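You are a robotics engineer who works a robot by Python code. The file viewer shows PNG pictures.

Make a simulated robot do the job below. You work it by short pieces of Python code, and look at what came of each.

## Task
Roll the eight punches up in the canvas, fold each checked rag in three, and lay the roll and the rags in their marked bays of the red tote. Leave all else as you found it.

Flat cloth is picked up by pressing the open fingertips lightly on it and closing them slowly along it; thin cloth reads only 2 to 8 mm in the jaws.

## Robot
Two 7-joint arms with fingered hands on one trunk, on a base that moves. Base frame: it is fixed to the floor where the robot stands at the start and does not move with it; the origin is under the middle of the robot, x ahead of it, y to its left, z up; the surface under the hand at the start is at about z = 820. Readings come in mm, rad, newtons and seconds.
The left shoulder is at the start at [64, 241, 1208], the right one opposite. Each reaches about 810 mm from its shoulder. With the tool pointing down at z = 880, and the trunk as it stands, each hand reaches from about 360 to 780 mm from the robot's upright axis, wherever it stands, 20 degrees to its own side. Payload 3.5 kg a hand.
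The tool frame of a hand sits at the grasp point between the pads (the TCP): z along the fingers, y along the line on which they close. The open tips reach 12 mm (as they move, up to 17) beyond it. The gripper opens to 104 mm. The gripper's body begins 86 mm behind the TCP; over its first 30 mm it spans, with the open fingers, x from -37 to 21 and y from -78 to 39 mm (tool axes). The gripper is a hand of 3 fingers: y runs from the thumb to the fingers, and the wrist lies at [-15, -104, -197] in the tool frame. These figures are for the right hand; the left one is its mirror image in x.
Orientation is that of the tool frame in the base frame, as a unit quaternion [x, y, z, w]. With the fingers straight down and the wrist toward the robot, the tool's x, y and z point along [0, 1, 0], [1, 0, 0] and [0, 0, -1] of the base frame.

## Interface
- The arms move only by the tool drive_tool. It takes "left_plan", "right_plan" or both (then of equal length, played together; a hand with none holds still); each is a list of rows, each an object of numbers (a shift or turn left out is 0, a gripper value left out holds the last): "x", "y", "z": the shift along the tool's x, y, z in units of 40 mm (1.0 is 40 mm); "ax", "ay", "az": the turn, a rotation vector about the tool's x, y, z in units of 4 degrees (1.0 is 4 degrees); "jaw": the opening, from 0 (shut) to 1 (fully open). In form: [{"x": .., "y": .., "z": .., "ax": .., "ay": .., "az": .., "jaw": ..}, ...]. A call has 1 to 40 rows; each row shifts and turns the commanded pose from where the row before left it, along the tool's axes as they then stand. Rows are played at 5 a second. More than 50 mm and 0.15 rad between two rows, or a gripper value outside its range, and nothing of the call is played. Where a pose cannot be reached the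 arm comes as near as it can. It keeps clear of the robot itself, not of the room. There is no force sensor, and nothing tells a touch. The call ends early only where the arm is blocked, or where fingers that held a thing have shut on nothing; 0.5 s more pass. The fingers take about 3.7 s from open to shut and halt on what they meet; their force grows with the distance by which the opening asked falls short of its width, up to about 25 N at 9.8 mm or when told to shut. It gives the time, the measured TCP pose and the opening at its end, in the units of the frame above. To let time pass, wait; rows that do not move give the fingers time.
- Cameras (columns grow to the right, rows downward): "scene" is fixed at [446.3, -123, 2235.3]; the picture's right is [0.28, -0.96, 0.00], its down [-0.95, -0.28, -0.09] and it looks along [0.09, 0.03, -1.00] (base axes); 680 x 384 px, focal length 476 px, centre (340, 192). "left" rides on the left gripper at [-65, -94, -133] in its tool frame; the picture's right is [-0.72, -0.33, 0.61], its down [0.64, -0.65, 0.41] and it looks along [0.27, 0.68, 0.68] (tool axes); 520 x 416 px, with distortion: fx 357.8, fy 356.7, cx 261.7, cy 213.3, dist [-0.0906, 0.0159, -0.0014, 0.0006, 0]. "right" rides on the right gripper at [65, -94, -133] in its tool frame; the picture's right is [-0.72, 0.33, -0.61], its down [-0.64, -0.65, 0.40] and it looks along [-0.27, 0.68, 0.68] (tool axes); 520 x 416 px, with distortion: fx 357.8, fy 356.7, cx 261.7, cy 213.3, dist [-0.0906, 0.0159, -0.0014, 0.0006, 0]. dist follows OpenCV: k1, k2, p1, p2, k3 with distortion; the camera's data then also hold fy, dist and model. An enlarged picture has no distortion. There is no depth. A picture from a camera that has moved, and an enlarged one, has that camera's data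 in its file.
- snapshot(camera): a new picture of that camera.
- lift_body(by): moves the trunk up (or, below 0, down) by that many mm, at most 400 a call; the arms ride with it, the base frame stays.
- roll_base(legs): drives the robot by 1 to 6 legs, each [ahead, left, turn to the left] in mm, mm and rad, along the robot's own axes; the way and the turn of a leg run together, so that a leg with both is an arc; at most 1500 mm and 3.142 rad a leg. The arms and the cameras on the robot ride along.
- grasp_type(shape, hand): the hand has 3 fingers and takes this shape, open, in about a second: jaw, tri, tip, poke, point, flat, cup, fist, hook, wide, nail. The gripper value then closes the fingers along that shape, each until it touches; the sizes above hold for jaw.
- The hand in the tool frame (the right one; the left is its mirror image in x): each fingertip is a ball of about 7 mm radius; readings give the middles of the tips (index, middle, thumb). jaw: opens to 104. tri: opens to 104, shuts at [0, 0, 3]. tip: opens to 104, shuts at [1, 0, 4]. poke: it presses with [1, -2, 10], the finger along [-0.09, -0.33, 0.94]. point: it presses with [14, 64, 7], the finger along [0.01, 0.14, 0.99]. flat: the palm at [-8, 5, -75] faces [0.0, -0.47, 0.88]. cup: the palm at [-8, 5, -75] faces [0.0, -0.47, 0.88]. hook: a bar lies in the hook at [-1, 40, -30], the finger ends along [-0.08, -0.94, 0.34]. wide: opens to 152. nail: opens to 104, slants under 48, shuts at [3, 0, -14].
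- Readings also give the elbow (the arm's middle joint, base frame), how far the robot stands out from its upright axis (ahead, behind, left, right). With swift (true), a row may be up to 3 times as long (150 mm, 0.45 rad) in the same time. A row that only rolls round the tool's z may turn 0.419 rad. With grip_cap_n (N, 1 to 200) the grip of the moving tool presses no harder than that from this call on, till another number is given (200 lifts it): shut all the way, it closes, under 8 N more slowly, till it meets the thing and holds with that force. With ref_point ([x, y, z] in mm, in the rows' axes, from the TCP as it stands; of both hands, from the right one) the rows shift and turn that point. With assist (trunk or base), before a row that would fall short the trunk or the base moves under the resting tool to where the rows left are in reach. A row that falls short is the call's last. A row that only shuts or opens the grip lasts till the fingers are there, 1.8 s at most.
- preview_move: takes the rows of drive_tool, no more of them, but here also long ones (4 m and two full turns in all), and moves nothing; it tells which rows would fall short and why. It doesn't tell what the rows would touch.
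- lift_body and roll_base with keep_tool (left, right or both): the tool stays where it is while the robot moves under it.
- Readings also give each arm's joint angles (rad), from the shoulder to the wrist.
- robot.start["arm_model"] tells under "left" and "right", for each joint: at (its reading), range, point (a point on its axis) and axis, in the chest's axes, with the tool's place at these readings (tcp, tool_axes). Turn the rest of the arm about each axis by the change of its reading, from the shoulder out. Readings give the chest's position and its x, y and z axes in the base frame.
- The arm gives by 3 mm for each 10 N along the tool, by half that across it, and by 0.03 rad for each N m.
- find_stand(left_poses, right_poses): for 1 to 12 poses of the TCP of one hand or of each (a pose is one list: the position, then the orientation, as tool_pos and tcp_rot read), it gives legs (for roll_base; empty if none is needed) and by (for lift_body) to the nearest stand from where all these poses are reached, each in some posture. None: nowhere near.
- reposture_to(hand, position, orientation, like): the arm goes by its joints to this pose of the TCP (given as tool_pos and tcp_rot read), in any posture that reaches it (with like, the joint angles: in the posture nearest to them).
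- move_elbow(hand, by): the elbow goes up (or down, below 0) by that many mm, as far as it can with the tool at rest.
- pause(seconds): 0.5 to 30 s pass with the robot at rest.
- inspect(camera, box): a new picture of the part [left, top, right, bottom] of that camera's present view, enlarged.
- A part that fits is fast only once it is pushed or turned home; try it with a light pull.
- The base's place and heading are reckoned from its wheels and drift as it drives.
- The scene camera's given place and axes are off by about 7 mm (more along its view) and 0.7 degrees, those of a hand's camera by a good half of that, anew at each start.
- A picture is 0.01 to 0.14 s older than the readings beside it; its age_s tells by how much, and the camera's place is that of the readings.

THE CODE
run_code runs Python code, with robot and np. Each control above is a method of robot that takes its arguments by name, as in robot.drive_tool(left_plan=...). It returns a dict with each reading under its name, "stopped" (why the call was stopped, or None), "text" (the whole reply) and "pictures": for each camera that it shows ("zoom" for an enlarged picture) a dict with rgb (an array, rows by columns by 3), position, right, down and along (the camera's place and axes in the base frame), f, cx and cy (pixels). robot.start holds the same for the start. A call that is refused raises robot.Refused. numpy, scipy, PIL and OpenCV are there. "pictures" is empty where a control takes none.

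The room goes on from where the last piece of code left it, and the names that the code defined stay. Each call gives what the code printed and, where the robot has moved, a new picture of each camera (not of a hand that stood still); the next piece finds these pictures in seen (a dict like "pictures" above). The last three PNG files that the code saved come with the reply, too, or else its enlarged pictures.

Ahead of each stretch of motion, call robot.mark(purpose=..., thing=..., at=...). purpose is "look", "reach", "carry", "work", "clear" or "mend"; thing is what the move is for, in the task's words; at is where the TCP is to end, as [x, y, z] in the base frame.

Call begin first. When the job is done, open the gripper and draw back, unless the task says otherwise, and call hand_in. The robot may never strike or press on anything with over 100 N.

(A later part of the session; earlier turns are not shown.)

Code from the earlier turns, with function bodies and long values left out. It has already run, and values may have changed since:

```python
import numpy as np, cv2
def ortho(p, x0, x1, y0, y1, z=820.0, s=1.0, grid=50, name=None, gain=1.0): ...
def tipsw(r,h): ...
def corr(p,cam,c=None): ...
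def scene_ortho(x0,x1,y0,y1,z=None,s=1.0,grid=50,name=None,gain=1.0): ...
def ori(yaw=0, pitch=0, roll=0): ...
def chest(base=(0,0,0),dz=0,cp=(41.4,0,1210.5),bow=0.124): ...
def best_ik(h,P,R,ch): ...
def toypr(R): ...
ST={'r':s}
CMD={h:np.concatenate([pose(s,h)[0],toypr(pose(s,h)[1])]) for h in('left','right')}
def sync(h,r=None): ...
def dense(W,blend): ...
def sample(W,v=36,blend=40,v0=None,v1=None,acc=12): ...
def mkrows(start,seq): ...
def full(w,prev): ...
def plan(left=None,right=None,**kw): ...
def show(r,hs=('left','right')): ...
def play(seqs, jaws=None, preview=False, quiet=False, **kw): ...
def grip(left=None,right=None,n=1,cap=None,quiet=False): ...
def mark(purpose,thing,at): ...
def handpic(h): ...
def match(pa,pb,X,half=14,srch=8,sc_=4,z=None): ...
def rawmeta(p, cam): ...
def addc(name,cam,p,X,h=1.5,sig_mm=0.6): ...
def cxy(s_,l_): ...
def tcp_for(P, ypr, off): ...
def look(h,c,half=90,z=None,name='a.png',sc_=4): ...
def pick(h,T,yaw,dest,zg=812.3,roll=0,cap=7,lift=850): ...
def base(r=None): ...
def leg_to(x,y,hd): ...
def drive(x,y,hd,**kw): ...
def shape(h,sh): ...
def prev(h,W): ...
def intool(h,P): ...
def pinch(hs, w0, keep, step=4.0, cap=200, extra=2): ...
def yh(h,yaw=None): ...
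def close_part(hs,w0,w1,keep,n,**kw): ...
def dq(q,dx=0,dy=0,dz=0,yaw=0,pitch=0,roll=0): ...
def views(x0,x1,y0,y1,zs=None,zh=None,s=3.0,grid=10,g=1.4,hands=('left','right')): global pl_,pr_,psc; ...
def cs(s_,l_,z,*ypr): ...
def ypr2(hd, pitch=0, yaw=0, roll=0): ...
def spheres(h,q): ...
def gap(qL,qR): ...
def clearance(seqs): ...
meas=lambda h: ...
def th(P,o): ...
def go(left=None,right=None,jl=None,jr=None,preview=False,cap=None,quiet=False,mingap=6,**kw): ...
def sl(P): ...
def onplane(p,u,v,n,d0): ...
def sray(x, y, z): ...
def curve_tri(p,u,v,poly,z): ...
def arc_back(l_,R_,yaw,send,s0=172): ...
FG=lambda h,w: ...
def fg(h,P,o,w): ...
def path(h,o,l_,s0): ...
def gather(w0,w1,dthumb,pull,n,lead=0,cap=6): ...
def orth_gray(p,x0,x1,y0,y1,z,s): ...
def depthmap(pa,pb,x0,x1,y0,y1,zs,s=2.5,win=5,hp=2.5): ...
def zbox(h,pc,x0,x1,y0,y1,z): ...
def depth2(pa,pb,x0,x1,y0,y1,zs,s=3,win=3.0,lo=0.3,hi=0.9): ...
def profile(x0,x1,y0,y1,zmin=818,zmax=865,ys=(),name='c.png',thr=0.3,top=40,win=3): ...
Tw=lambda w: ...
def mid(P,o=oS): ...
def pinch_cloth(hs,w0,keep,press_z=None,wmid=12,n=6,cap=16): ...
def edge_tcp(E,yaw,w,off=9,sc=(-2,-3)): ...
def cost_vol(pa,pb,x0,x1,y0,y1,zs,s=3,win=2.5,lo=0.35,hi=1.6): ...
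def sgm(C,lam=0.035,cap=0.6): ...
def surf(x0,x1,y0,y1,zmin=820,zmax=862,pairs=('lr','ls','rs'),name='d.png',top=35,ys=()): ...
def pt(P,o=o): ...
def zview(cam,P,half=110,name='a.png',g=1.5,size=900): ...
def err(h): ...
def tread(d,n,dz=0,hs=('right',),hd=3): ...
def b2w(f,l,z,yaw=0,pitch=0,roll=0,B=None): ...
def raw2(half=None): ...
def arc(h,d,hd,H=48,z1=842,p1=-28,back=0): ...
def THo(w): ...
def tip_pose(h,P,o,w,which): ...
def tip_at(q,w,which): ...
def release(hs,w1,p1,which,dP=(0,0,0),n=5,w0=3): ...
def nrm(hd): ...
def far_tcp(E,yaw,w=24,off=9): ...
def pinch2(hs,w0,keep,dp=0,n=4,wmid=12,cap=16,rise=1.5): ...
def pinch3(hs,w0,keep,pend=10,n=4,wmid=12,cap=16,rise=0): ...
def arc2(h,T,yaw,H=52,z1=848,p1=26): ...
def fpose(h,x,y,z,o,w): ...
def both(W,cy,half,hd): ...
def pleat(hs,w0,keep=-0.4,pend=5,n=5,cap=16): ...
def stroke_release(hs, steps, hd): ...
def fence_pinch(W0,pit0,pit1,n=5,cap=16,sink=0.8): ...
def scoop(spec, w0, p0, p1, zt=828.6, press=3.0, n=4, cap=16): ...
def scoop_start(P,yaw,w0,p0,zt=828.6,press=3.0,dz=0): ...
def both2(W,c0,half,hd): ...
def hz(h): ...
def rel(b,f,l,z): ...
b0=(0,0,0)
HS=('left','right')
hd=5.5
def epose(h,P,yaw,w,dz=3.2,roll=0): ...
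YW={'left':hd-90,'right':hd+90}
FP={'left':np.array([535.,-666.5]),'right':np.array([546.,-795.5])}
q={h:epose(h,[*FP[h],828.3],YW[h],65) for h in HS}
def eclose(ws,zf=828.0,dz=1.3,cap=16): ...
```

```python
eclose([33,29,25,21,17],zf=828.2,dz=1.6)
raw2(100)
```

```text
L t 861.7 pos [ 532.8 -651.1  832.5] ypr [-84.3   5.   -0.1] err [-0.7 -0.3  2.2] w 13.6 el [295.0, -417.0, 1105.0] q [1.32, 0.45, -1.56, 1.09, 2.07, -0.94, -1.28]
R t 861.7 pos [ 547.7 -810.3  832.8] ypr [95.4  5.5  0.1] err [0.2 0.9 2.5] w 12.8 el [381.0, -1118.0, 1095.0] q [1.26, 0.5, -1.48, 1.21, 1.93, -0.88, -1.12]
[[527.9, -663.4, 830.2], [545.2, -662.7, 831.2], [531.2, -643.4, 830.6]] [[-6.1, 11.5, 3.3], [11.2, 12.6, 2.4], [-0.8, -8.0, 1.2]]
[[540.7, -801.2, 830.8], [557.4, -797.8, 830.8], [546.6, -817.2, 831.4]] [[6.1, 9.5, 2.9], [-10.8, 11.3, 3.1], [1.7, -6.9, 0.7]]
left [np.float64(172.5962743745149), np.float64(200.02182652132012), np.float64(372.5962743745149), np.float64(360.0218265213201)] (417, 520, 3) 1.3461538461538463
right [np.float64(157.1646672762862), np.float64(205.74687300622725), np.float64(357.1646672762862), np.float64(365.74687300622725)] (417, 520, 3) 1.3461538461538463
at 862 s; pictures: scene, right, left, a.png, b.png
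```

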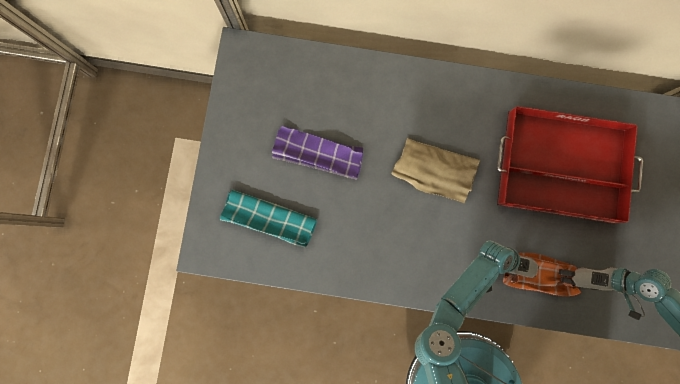

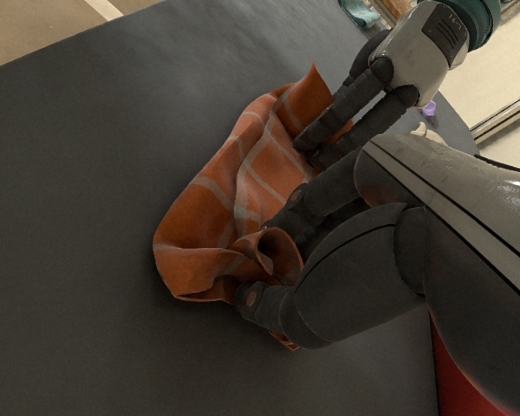

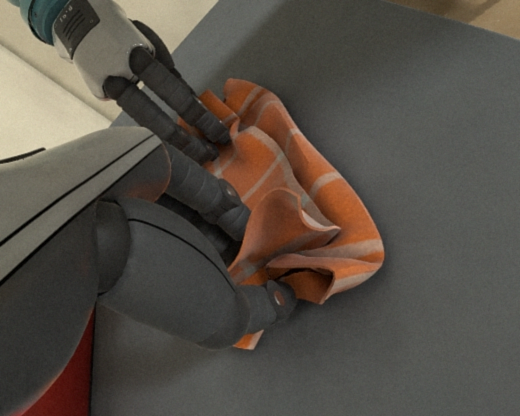

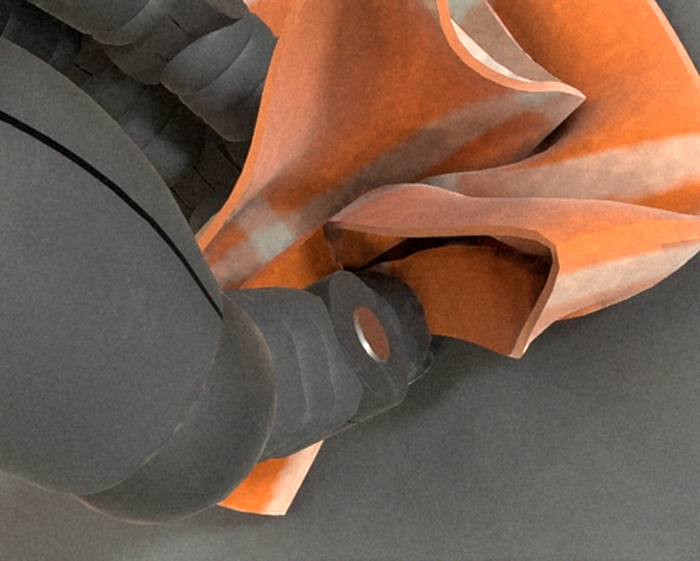

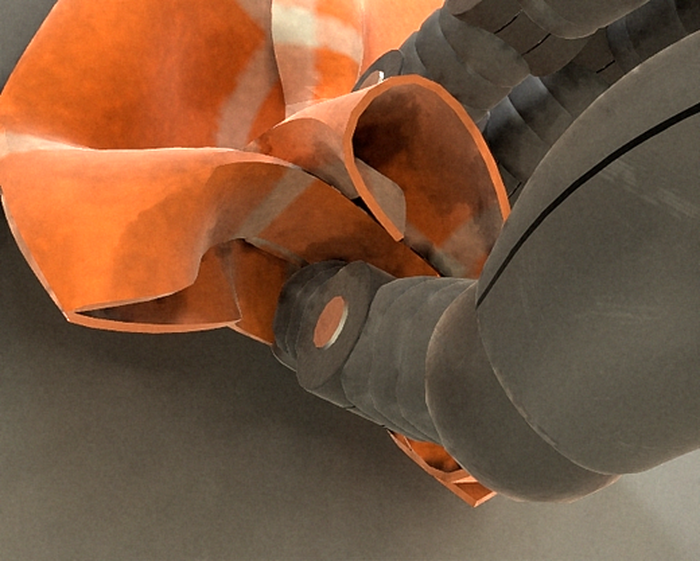

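```python
play({h:np.array([dq(CMD[h],0,0,0,0,k) for k in(1.5,3,3)]) for h in HS},{h:{0:0} for h in HS},grip_cap_n=16)
for h in HS: print(np.round(tipsw(ST['r'],h),1).tolist(),ST['r'][h+'_fingertips'])
raw2(100)
```

```text
L t 863.5 pos [ 532.7 -650.8  832.7] ypr [-84.3   8.3   0. ] err [-0.8  0.   2.4] w 9.2 el [290.0, -413.0, 1098.0] q [1.28, 0.46, -1.51, 1.08, 2.1, -0.94, -1.34]
R t 863.5 pos [ 548.  -810.3  833.2] ypr [95.4  8.4  0.1] err [0.5 0.9 2.9] w 7.6 el [377.0, -1122.0, 1089.0] q [1.23, 0.52, -1.44, 1.2, 1.98, -0.88, -1.18]
[[529.2, -660.3, 831.7], [545.1, -660.1, 831.2], [531.5, -643.5, 830.6]] [[-4.4, 8.9, 2.3], [11.4, 10.2, 3.0], [-0.5, -7.6, 1.0]]
[[540.9, -801.6, 831.8], [557.7, -800.0, 831.3], [548.0, -816.6, 832.2]] [[6.2, 9.0, 2.7], [-10.6, 9.0, 3.2], [0.6, -6.4, 0.1]]
left [np.float64(172.82315690148897), np.float64(200.04268783559564), np.float64(372.82315690148897), np.float64(360.04268783559564)] (417, 520, 3) 1.3461538461538463
right [np.float64(157.54900742032152), np.float64(204.6966428833274), np.float64(357.5490074203215), np.float64(364.6966428833274)] (417, 520, 3) 1.3461538461538463
at 863 s; pictures: scene, right, left, a.png, b.png
```

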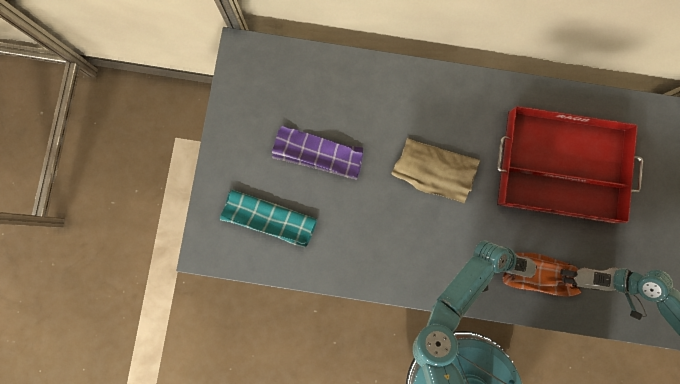

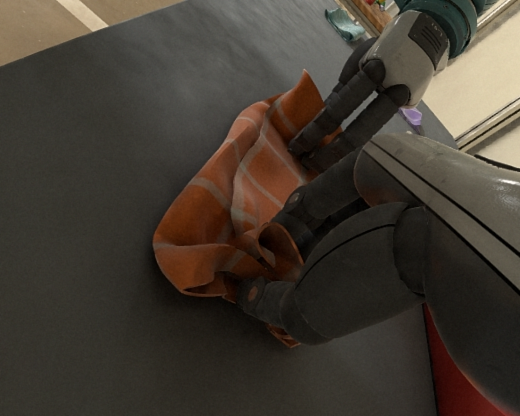

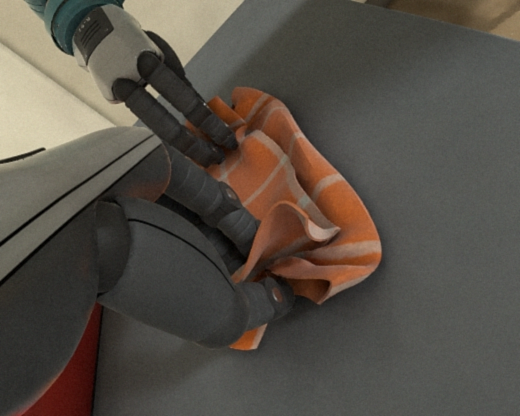

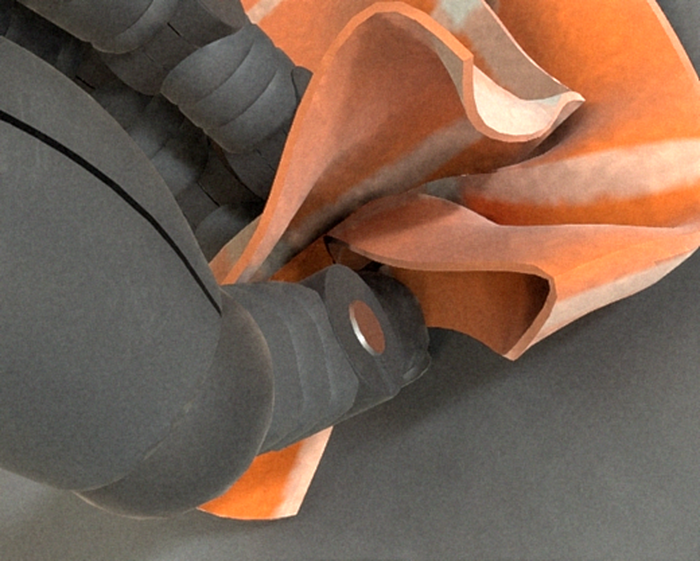

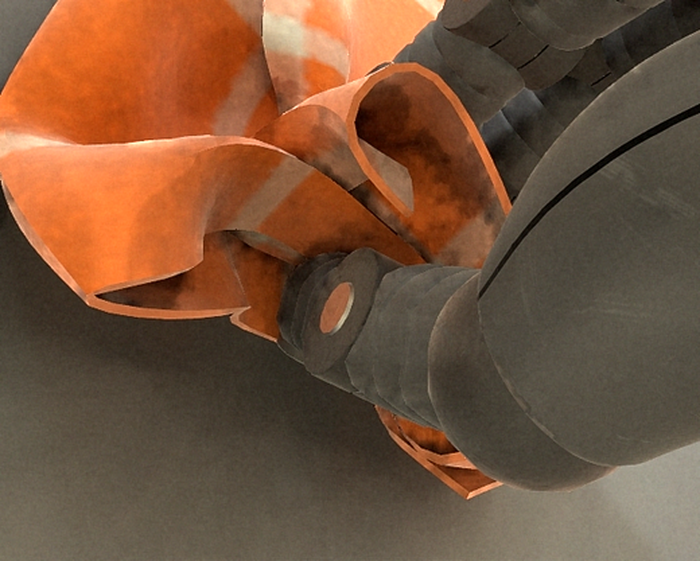

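```python
mark('carry','orange rag',(533,-650,900))
go([dq(CMD['left'],0,2,65,0,6)],[dq(CMD['right'],0,-2,65,0,6)],v=14)
zview('left',(535,-690,870),170,'a.png',g=1.6); zview('right',(545,-770,870),170,'b.png',g=1.9)
scene_ortho(450,650,-900,-560,z=885,s=2.6,grid=10,name='c.png',gain=1.3);
```

```text
L t 865.1 pos [ 532.6 -649.2  895.8] ypr [-84.5  14.2   0.1] err [-0.9 -0.4  0.5] w 8.0 el [282.0, -388.0, 1118.0] q [1.34, 0.56, -1.46, 1.2, 2.19, -0.99, -1.31]
R t 865.1 pos [ 547.6 -812.3  896.3] ypr [95.3 14.2  0.2] err [0.1 0.9 1. ] w 7.2 el [375.0, -1148.0, 1107.0] q [1.28, 0.61, -1.38, 1.34, 2.05, -0.91, -1.14]
left [np.float64(119.10267753825639), np.float64(115.66023948922995), np.float64(459.1026775382564), np.float64(387.66023948923)] (417, 520, 3) 1.7307692307692308
right [np.float64(73.76699902754811), np.float64(122.46327853915045), np.float64(413.7669990275481), np.float64(394.46327853915045)] (417, 520, 3) 1.7307692307692308
at 865 s; pictures: scene, right, left, a.png, b.png, c.png
```

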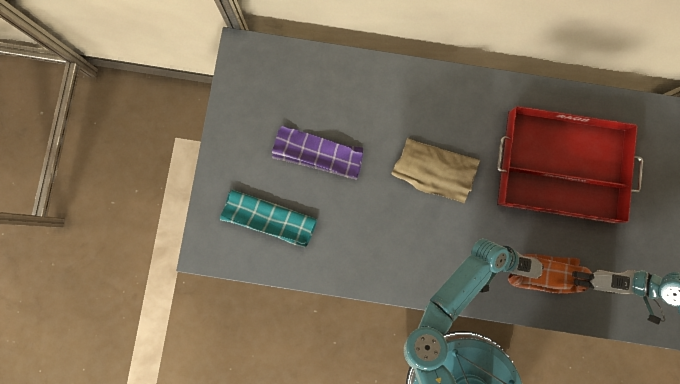

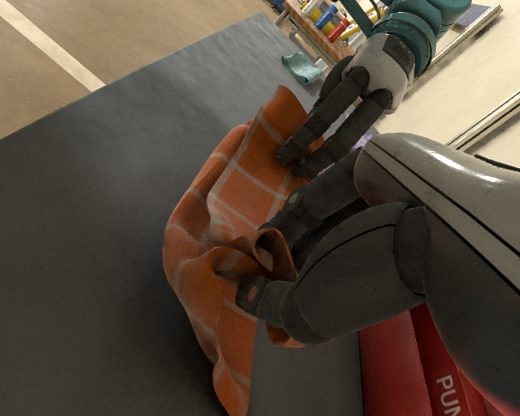

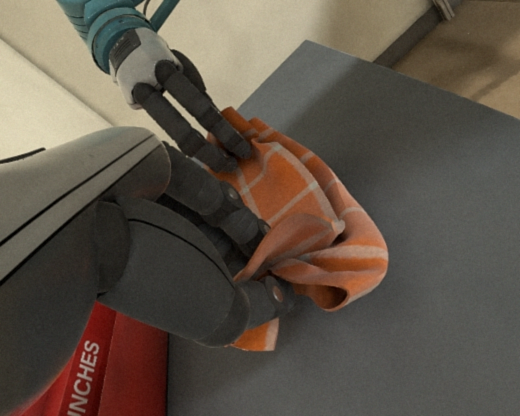

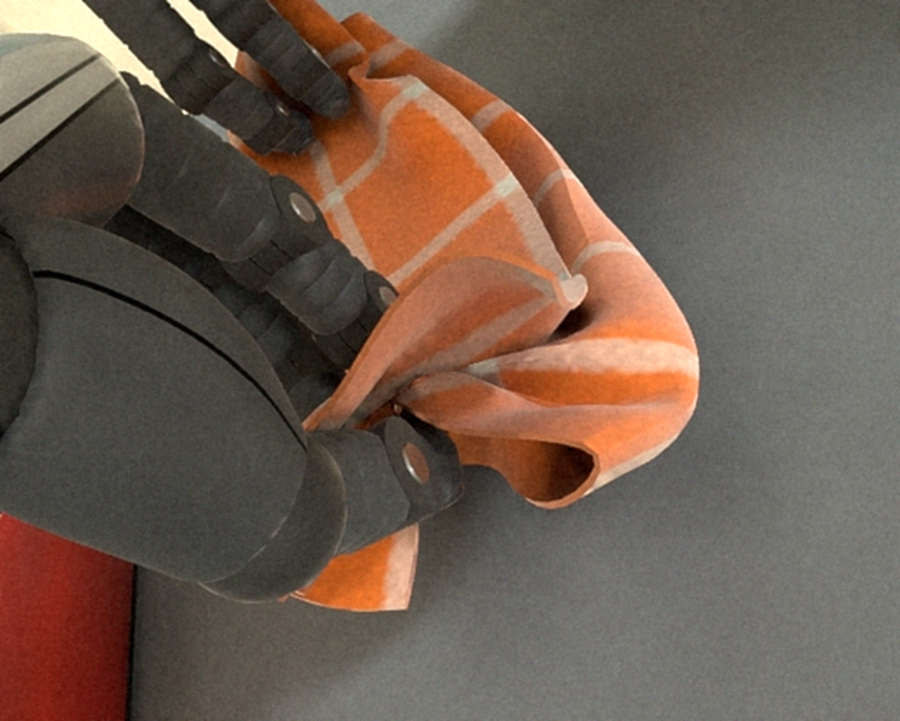

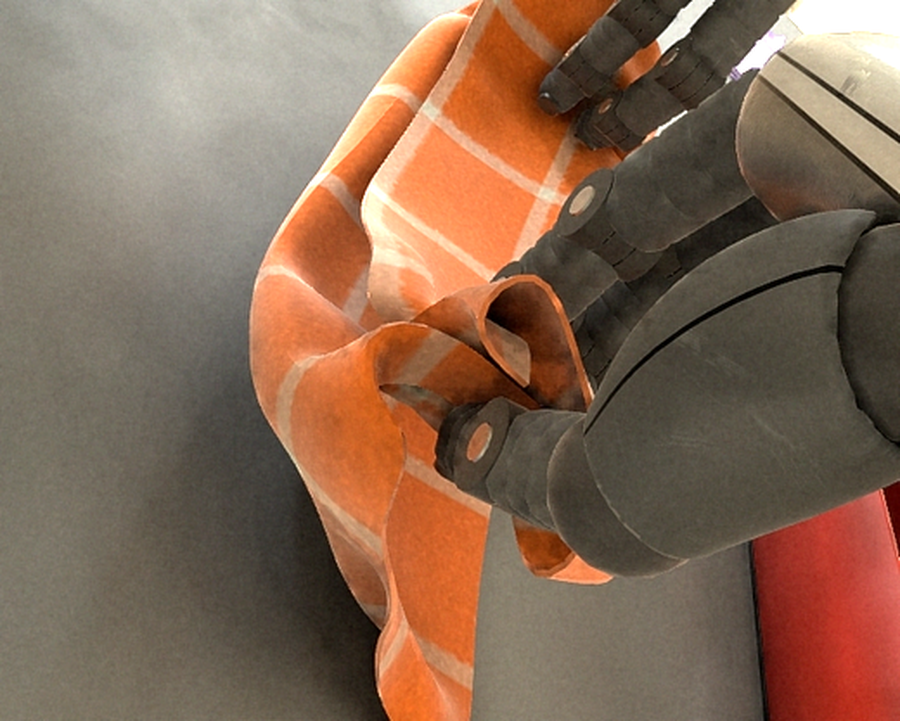

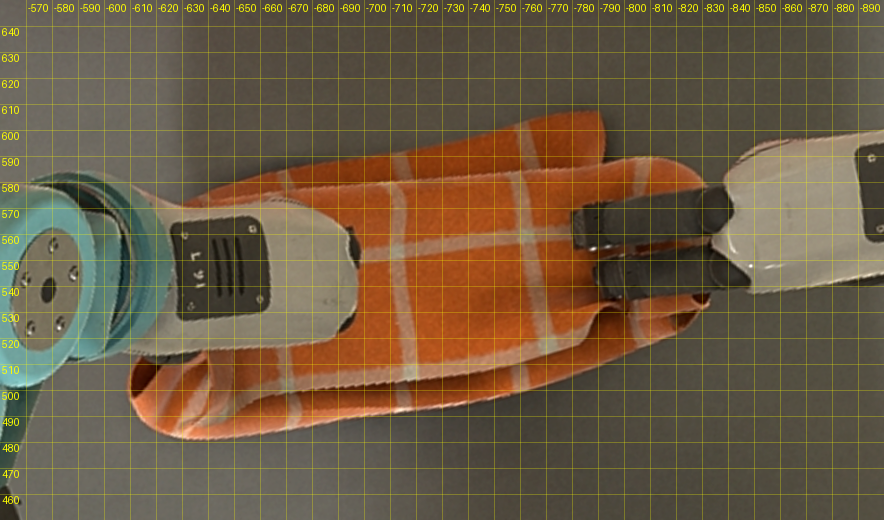

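```python
mark('mend','orange rag',(531,-627,833))
go([dq(CMD['left'],0,-1,-61,0,-9)],[dq(CMD['right'],0,1,-61,0,-9)],v=14,quiet=True)
print(CMD)
ws=[8,14,22,30,38,46,54]
seqs={h:np.array([fpose(h,*(FP[h]+yh(h)*(-4)),831.0,(YW[h],p,0),w) for w,p in zip(ws,np.linspace(5,-2,7))]) for h in HS}
r=play(seqs,{h:dict(enumerate(ws)) for h in HS})
for h in HS: print(np.round(tipsw(r,h),1).tolist())
zview('left',(520,-660,830),170,'a.png',g=1.6); zview('right',(535,-800,830),170,'b.png',g=1.9)
scene_ortho(450,650,-900,-560,z=828,s=2.6,grid=10,name='c.png',gain=1.3);
```

```text
{'left': array([ 533.5, -649.8,  834.3,  -84.5,    5.2,    0. ]), 'right': array([ 547.5, -812.2,  834.3,   95.5,    5.2,    0. ])}
L t 868.6 pos [ 530.8 -628.6  836.2] ypr [-84.6  -2.   -0.1] err [-0.6  0.2  0.5] w 54.8 el [299.0, -411.0, 1122.0] q [1.39, 0.47, -1.64, 1.14, 1.99, -0.96, -1.18]
R t 868.6 pos [ 549.8 -832.9  836.3] ypr [95.2 -2.1  0.1] err [0.2 0.3 0.6] w 51.8 el [387.0, -1123.0, 1113.0] q [1.34, 0.52, -1.56, 1.26, 1.84, -0.92, -0.99]
[[528.2, -663.7, 831.0], [545.4, -662.9, 831.5], [528.6, -593.5, 834.3]]
[[540.4, -799.2, 829.9], [558.3, -798.2, 831.4], [552.9, -866.8, 834.4]]
left [np.float64(107.12234935584723), np.float64(87.85066048590471), np.float64(447.12234935584723), np.float64(359.8506604859047)] (417, 520, 3) 1.7307692307692308
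right [np.float64(86.76452828387124), np.float64(91.77382963856087), np.float64(426.76452828387124), np.float64(363.77382963856087)] (417, 520, 3) 1.7307692307692308
at 869 s; pictures: scene, right, left, a.png, b.png, c.png
```

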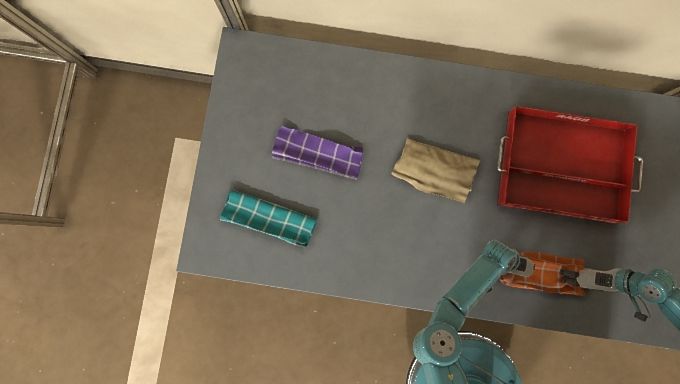

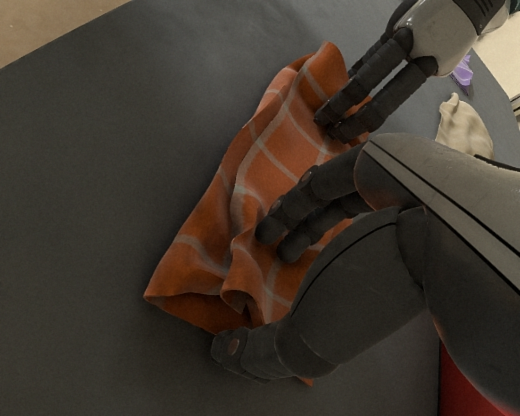

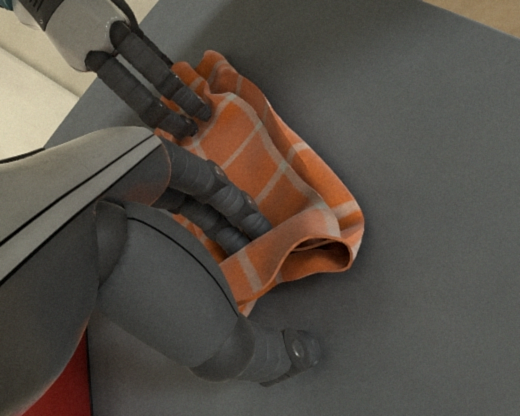

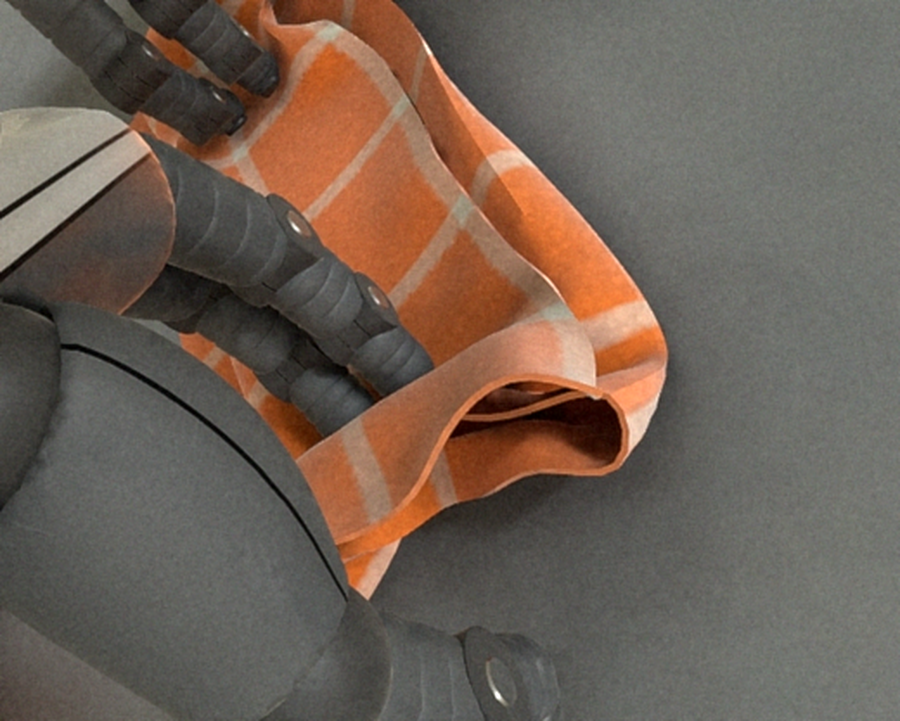

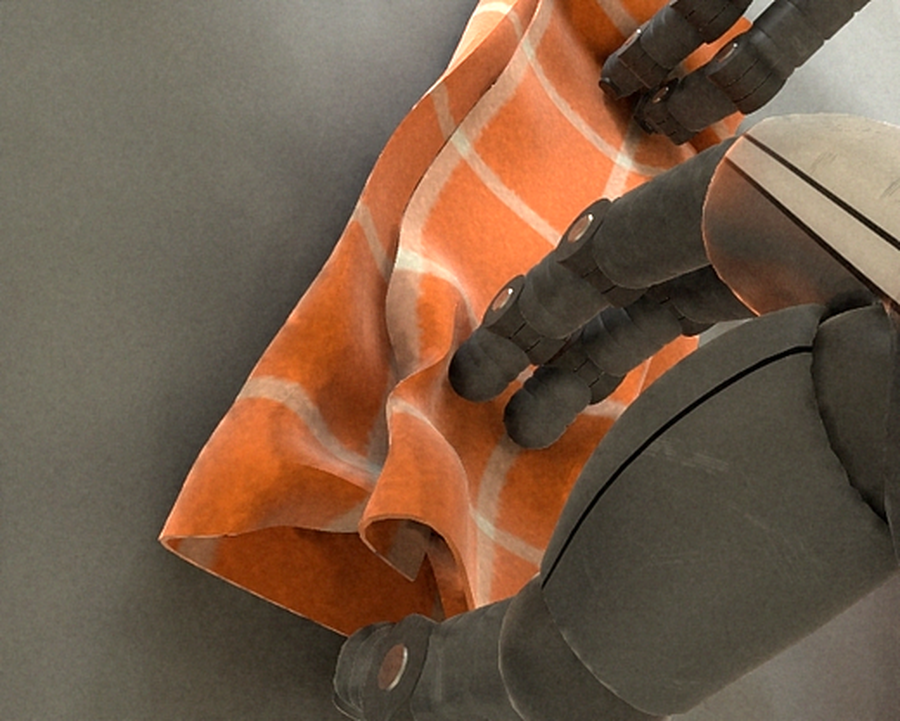

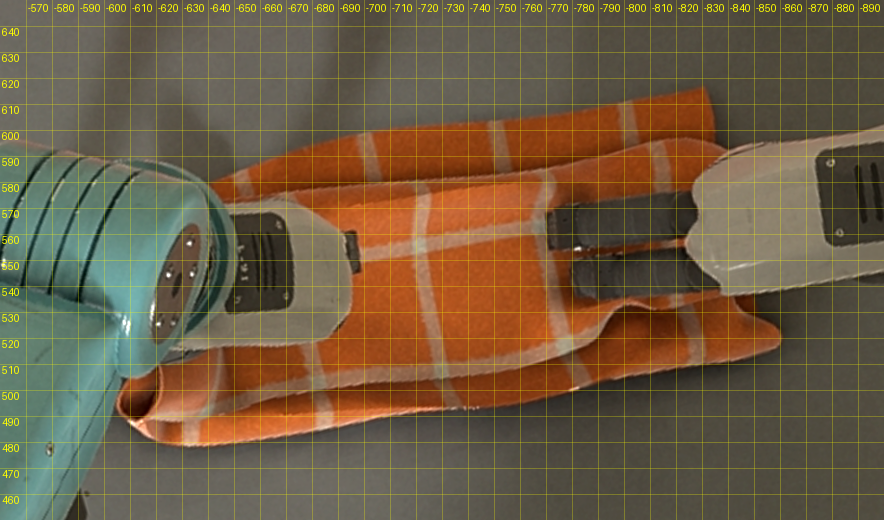

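```python
mark('mend','orange rag: stroke the left end flat',(525,-575,845))
Pl=tip_at(CMD['left'],54,'f'); Pr=tip_at(CMD['right'],54,'f'); u=-yh('left')
SL=[fpose('left',*(Pl[:2]+u*s),z,(YW['left'],p,0),54) for s,z,p in[(0,831.5,-6),(8,832,-9),(20,832,-10),(34,831.8,-10),(48,831.5,-10),(60,831.5,-10),(70,832,-10),(76,840,-10),(78,852,-8)]]
SR=[fpose('right',*Pr[:2],z,(YW['right'],-5,0),54) for z in[829,828.5,828.5,828.5,828.5,828.5,828.5,828.5,828.5]]
r=play({'left':np.array(SL),'right':np.array(SR)})
zview('left',(520,-640,830),170,'a.png',g=1.6); zview('right',(535,-800,830),170,'b.png',g=1.9)
scene_ortho(450,650,-900,-560,z=828,s=2.6,grid=10,name='c.png',gain=1.3);
```

```text
L t 871.0 pos [ 523.2 -552.5  861. ] ypr [-84.6  -8.1   0.2] err [-0.8 -0.7  0.8] w 54.0 el [282.0, -374.0, 1148.0] q [1.48, 0.61, -1.67, 1.22, 1.96, -1.05, -1.17]
R t 871.0 pos [ 549.6 -831.5  837. ] ypr [95.4 -4.8 -0. ] err [-0.   1.4  2.1] w 53.6 el [391.0, -1116.0, 1118.0] q [1.37, 0.5, -1.59, 1.27, 1.8, -0.93, -0.93]
left [np.float64(84.22500339468732), np.float64(38.016470010399814), np.float64(424.2250033946873), np.float64(310.0164700103998)] (417, 520, 3) 1.7307692307692308
right [np.float64(87.49203176255742), np.float64(92.23178968043888), np.float64(427.4920317625574), np.float64(364.23178968043885)] (417, 520, 3) 1.7307692307692308
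at 871 s; pictures: scene, left, a.png, b.png, c.png
```

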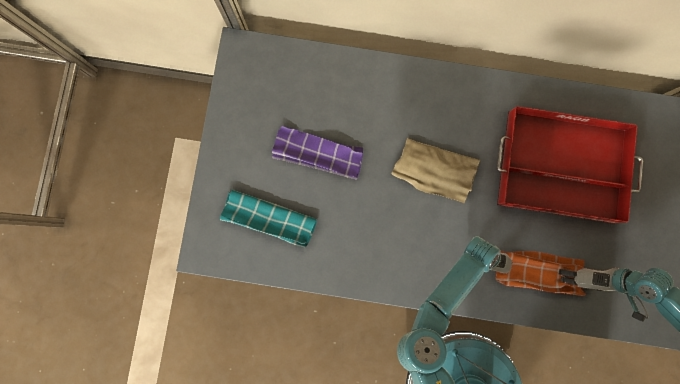

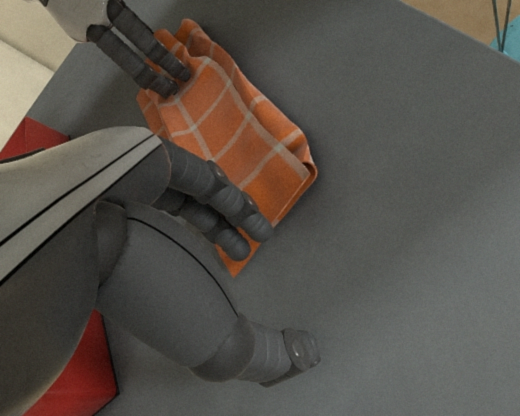

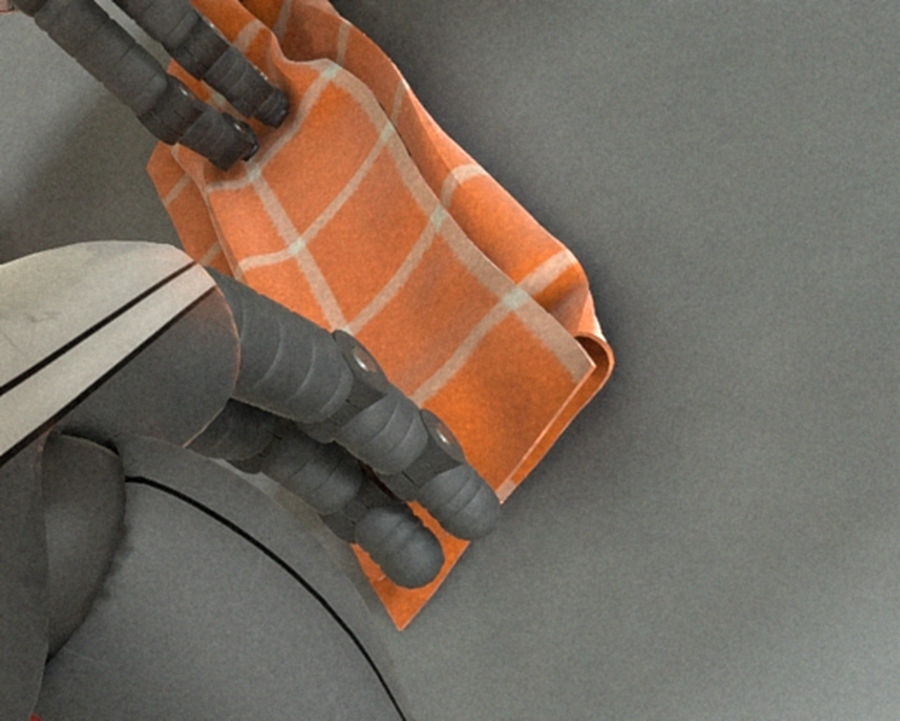

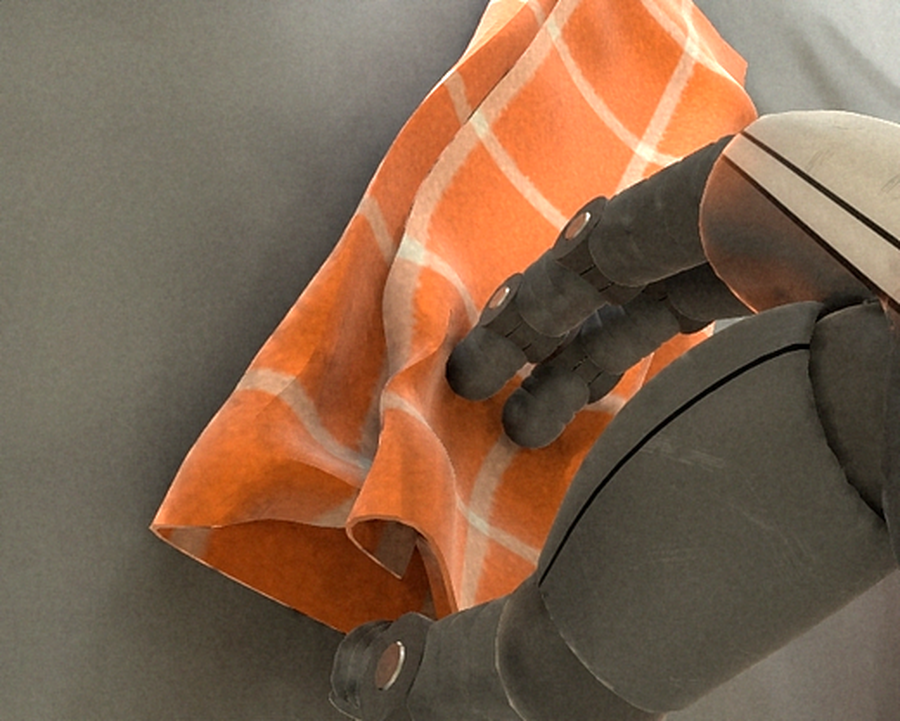

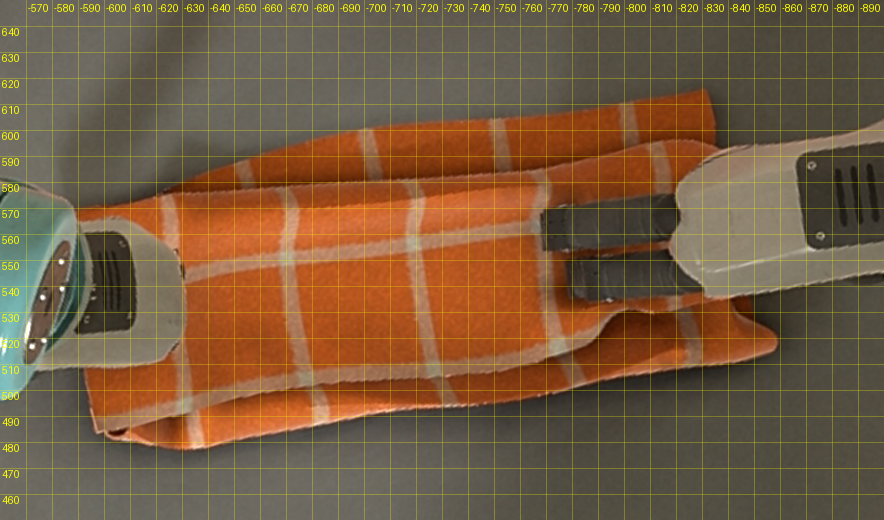

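```python
for f_ in (330,360,390,420,450):
    out=[]
    for l_ in (130,75,20):
        for pit in (0,22):
            q,e,el,m=best_ik('left',rel(b0,f_,l_,822),ori(0,pit,0),chest(b0)); out.append(f'l{l_} p{pit}: e={e:.0f} m={m:.2f} q4={q[3]:.2f}')
    print(f_,' | '.join(out))
pl_=corr(robot.snapshot(camera='left')['pictures']['left'],'left'); pr_=corr(robot.snapshot(camera='right')['pictures']['right'],'right')
ortho(pl_,300,600,-1000,-500,z=820.4,s=2,grid=20,name='a.png',gain=1.5); ortho(pr_,300,600,-1000,-500,z=820.4,s=2,grid=20,name='b.png',gain=1.8);
```

```text
330 l130 p0: e=0 m=0.13 q4=2.39 | l130 p22: e=0 m=0.17 q4=2.35 | l75 p0: e=0 m=0.22 q4=2.29 | l75 p22: e=0 m=0.26 q4=2.25 | l20 p0: e=0 m=0.35 q4=2.16 | l20 p22: e=0 m=0.38 q4=2.13
360 l130 p0: e=0 m=0.20 q4=2.31 | l130 p22: e=0 m=0.21 q4=2.30 | l75 p0: e=0 m=0.29 q4=2.22 | l75 p22: e=0 m=0.30 q4=2.21 | l20 p0: e=0 m=0.37 q4=2.10 | l20 p22: e=0 m=0.43 q4=2.09
390 l130 p0: e=0 m=0.29 q4=2.23 | l130 p22: e=0 m=0.27 q4=2.24 | l75 p0: e=0 m=0.37 q4=2.14 | l75 p22: e=0 m=0.36 q4=2.15 | l20 p0: e=0 m=0.39 q4=2.02 | l20 p22: e=0 m=0.48 q4=2.03
420 l130 p0: e=0 m=0.38 q4=2.13 | l130 p22: e=0 m=0.34 q4=2.17 | l75 p0: e=0 m=0.41 q4=2.05 | l75 p22: e=0 m=0.42 q4=2.09 | l20 p0: e=0 m=0.37 q4=1.93 | l20 p22: e=0 m=0.54 q4=1.97
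450 l130 p0: e=0 m=0.48 q4=2.03 | l130 p22: e=0 m=0.42 q4=2.10 | l75 p0: e=0 m=0.45 q4=1.95 | l75 p22: e=0 m=0.50 q4=2.01 | l20 p0: e=0 m=0.42 q4=1.84 | l20 p22: e=0 m=0.61 q4=1.90
at 871 s; pictures: a.png, b.png
```

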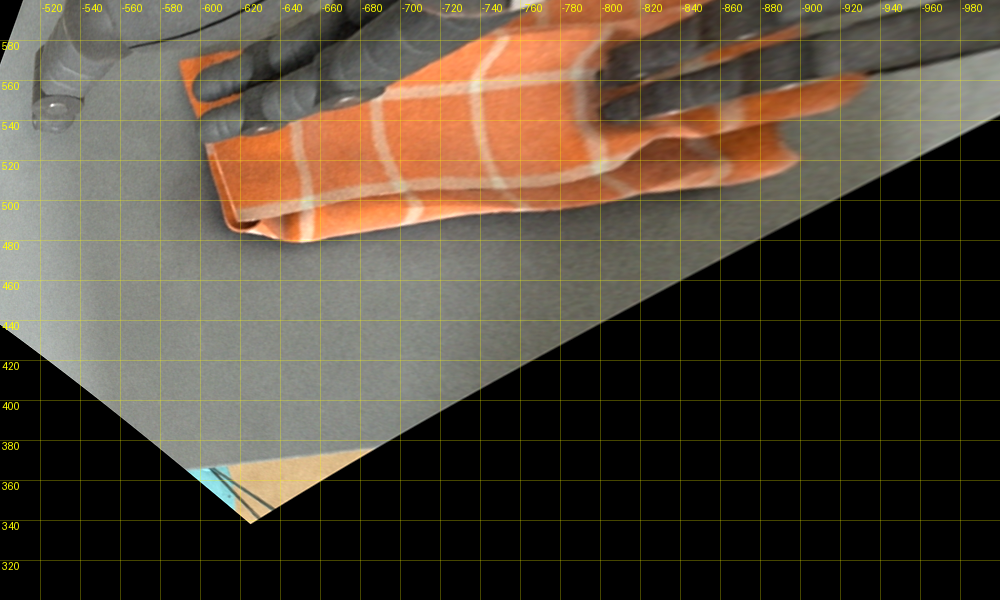

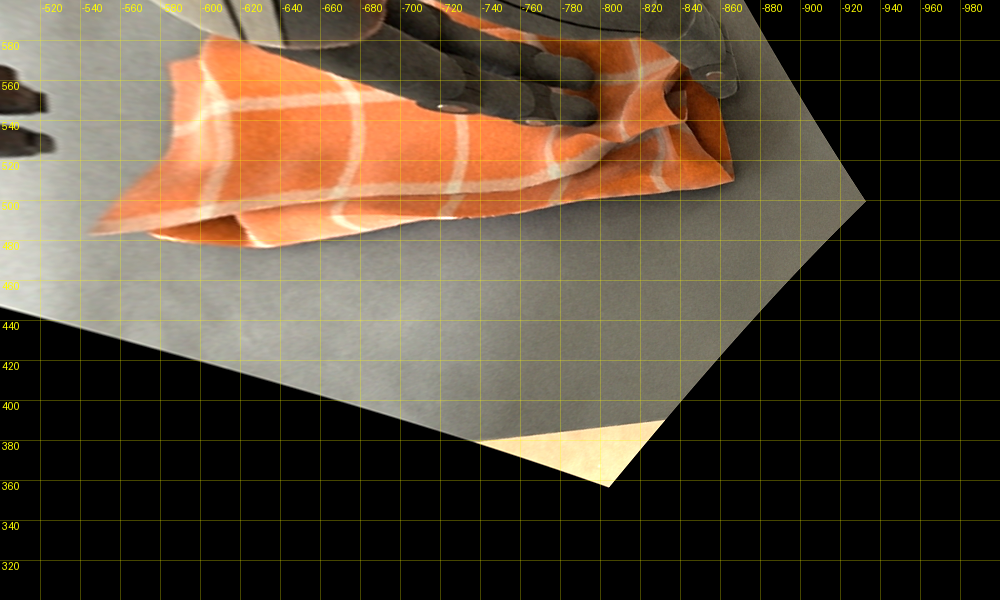

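```python
hd=6.3; o=(hd,-4,0)
F={'left':np.array([521.,-621.]),'right':np.array([541.,-776.])}
q={h:fpose(h,*F[h],862,o,65) for h in HS}; print(q,gap(q['left'],q['right']))
mark('reach','orange rag',q['left'])
go([dq(CMD['left'],0,0,8),[498,-600,876,hd-35,-5,0],q['left']],[dq(CMD['right'],0,0,30),[520,-805,876,hd+40,-5,0],q['right']],jl=65,jr=65,v=30)
views(440,640,-900,-560,zs=828,zh=826,s=2.6)
```

```text
{'left': array([ 482.1, -625.3,  868.2,    6.3,   -4. ,    0. ]), 'right': array([ 502.1, -780.3,  868.2,    6.3,   -4. ,    0. ])} (np.float64(-15.6), (np.int64(0), np.int64(0)))
Traceback (most recent call last):
  File "code313", line 5, in <module>
    go([dq(CMD['left'],0,0,8),[498,-600,876,hd-35,-5,0],q['left']],[dq(CMD['right'],0,0,30),[520,-805,876,hd+40,-5,0],q['right']],jl=65,jr=65,v=30)
    ~~^^^^^^^^^^^^^^^^^^^^^^^^^^^^^^^^^^^^^^^^^^^^^^^^^^^^^^^^^^^^^^^^^^^^^^^^^^^^^^^^^^^^^^^^^^^^^^^^^^^^^^^^^^^^^^^^^^^^^^^^^^^^^^^^^^^^^^^^^^^^^
  File "code63", line 7, in go
    if g<mingap and g<g0: raise RuntimeError(f'hands too close: {g} spheres {ij} row {k}/{n}')
                          ^^^^^^^^^^^^^^^^^^^^^^^^^^^^^^^^^^^^^^^^^^^^^^^^^^^^^^^^^^^^^^^^^^^^
RuntimeError: hands too close: -15.6 spheres (np.int64(0), np.int64(0)) row 18/19
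at 871 s; pictures: none, as the robot has not moved
```

```python
YW={'left':hd-8,'right':hd+8}
F={'left':np.array([520.,-619.]),'right':np.array([541.,-778.])}
q={h:fpose(h,*F[h],862,(YW[h],-4,0),65) for h in HS}; print(q,gap(q['left'],q['right']))
mark('reach','orange rag',q['left'])
go([dq(CMD['left'],0,0,8),[498,-596,876,hd-40,-5,0],q['left']],[dq(CMD['right'],0,0,30),[520,-808,876,hd+45,-5,0],q['right']],jl=65,jr=65,v=30)
views(440,640,-900,-560,zs=828,zh=826,s=2.6)
```

```text
{'left': array([ 480.9, -617.8,  868.2,   -1.7,   -4. ,    0. ]), 'right': array([ 503.1, -787.7,  868.2,   14.3,   -4. ,    0. ])} (np.float64(24.1), (np.int64(0), np.int64(0)))
L t 875.1 pos [ 479.7 -617.9  868. ] ypr [-1.7 -4.2  0.1] err [-1.2 -0.1 -0.2] w 63.6 el [272.0, -361.0, 1154.0] q [1.5, 0.66, -1.81, 1.96, 0.7, -1.14, 1.39]
R t 875.1 pos [ 503.7 -786.3  868.9] ypr [14.2 -4.2  0.2] err [0.6 1.4 0.7] w 65.4 el [396.0, -1099.0, 1120.0] q [1.38, 0.44, -1.66, 1.85, 0.66, -1.32, 1.44]
[ 394.8 -679.6 1007.1] [ 402.5 -743.1 1013.1]
at 875 s; pictures: scene, right, left, c.png, a.png, b.png
```

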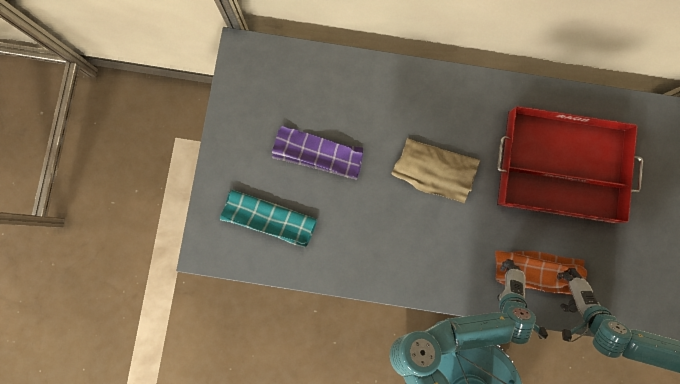

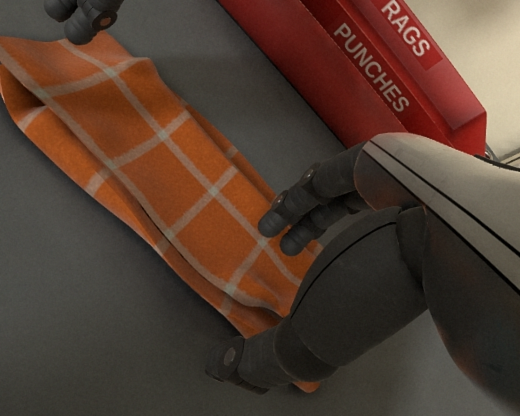

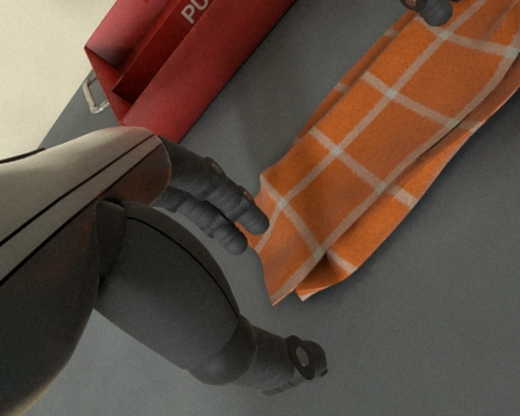

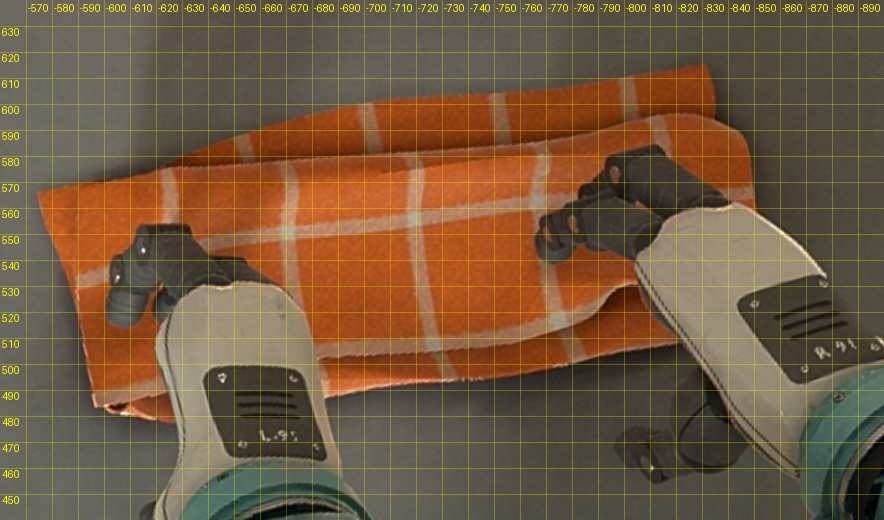

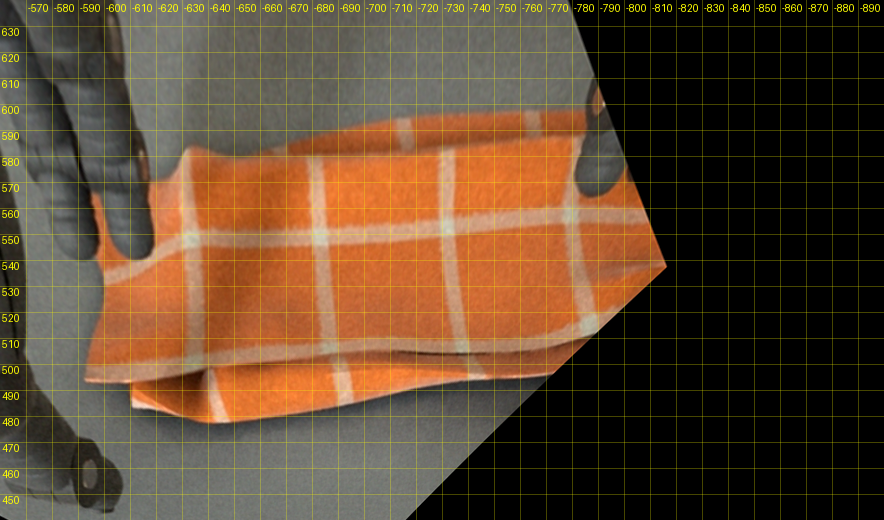

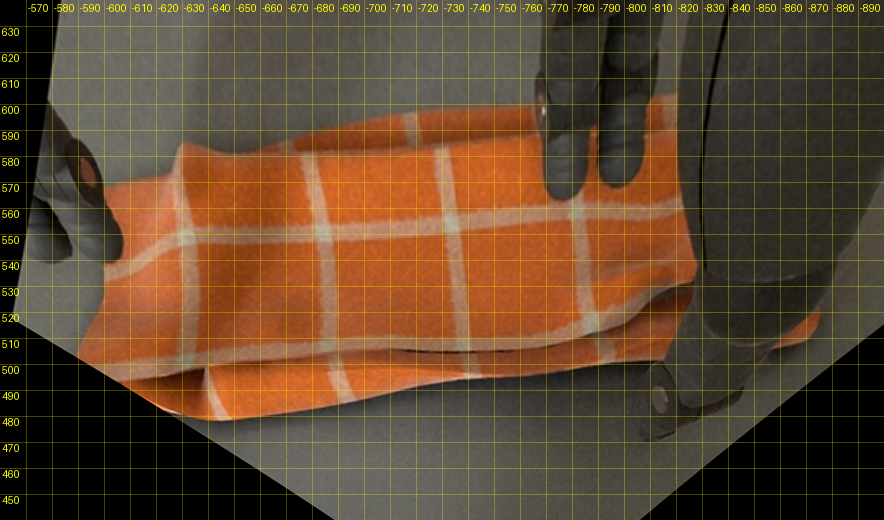

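```python
YW={'left':hd-10,'right':hd+10}
F={'left':np.array([523.,-631.]),'right':np.array([542.,-778.])}; DR={'left':134,'right':138}
W={h:[fpose(h,*F[h],842,(YW[h],-4,0),65),fpose(h,*F[h],828.8,(YW[h],-4,0),65)] for h in HS}
go(W['left'],W['right'],v=14,blend=6)
for h in HS: print(np.round(tipsw(ST['r'],h),1).tolist())
F2={h:F[h]-nrm(hd)*DR[h] for h in HS}
mark('work','orange rag: slide to the table edge',fpose('left',*F2['left'],828.8,(YW['left'],-4,0),65))
go([fpose('left',*F2['left'],828.8,(YW['left'],-4,0),65)],[fpose('right',*F2['right'],828.8,(YW['right'],-4,0),65)],v=20)
for h in HS: print(np.round(tipsw(ST['r'],h),1).tolist())
views(300,500,-910,-570,zs=826,zh=821,s=2.6)
```

```text
L t 876.4 pos [ 483.4 -629.3  837.2] ypr [-3.6 -3.7  0.1] err [-0.5 -0.8  2.2] w 63.4 el [276.0, -373.0, 1134.0] q [1.43, 0.61, -1.82, 1.88, 0.62, -1.08, 1.39]
R t 876.4 pos [ 504.3 -788.2  836.9] ypr [16.2 -4.   0.2] err [-0.1  0.8  1.9] w 65.2 el [390.0, -1099.0, 1103.0] q [1.32, 0.44, -1.69, 1.79, 0.6, -1.25, 1.42]
[[521.4, -637.9, 830.9], [522.8, -621.0, 830.9], [443.6, -627.7, 836.8]]
[[540.7, -771.7, 830.3], [544.7, -787.6, 830.6], [464.2, -799.6, 836.2]]
L t 878.6 pos [ 351.7 -644.3  837.2] ypr [-3.6 -3.6  0. ] err [ 1.  -1.1  2.2] w 63.2 el [249.0, -353.0, 1111.0] q [1.33, 0.7, -1.92, 2.34, 0.36, -1.4, 1.66]
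R t 878.6 pos [ 367.2 -802.6  836.7] ypr [16.2 -3.9  0.2] err [-0.   1.5  1.7] w 65.6 el [375.0, -1106.0, 1073.0] q [1.22, 0.46, -1.8, 2.24, 0.39, -1.59, 1.72]
[[389.3, -653.2, 832.2], [391.1, -636.0, 831.0], [311.1, -642.1, 835.9]]
[[403.6, -786.1, 830.2], [408.5, -802.7, 830.9], [327.1, -814.0, 835.9]]
[ 263.2 -702.8  975.4] [ 264.1 -762.6  980.5]
at 879 s; pictures: scene, right, left, c.png, a.png, b.png
```

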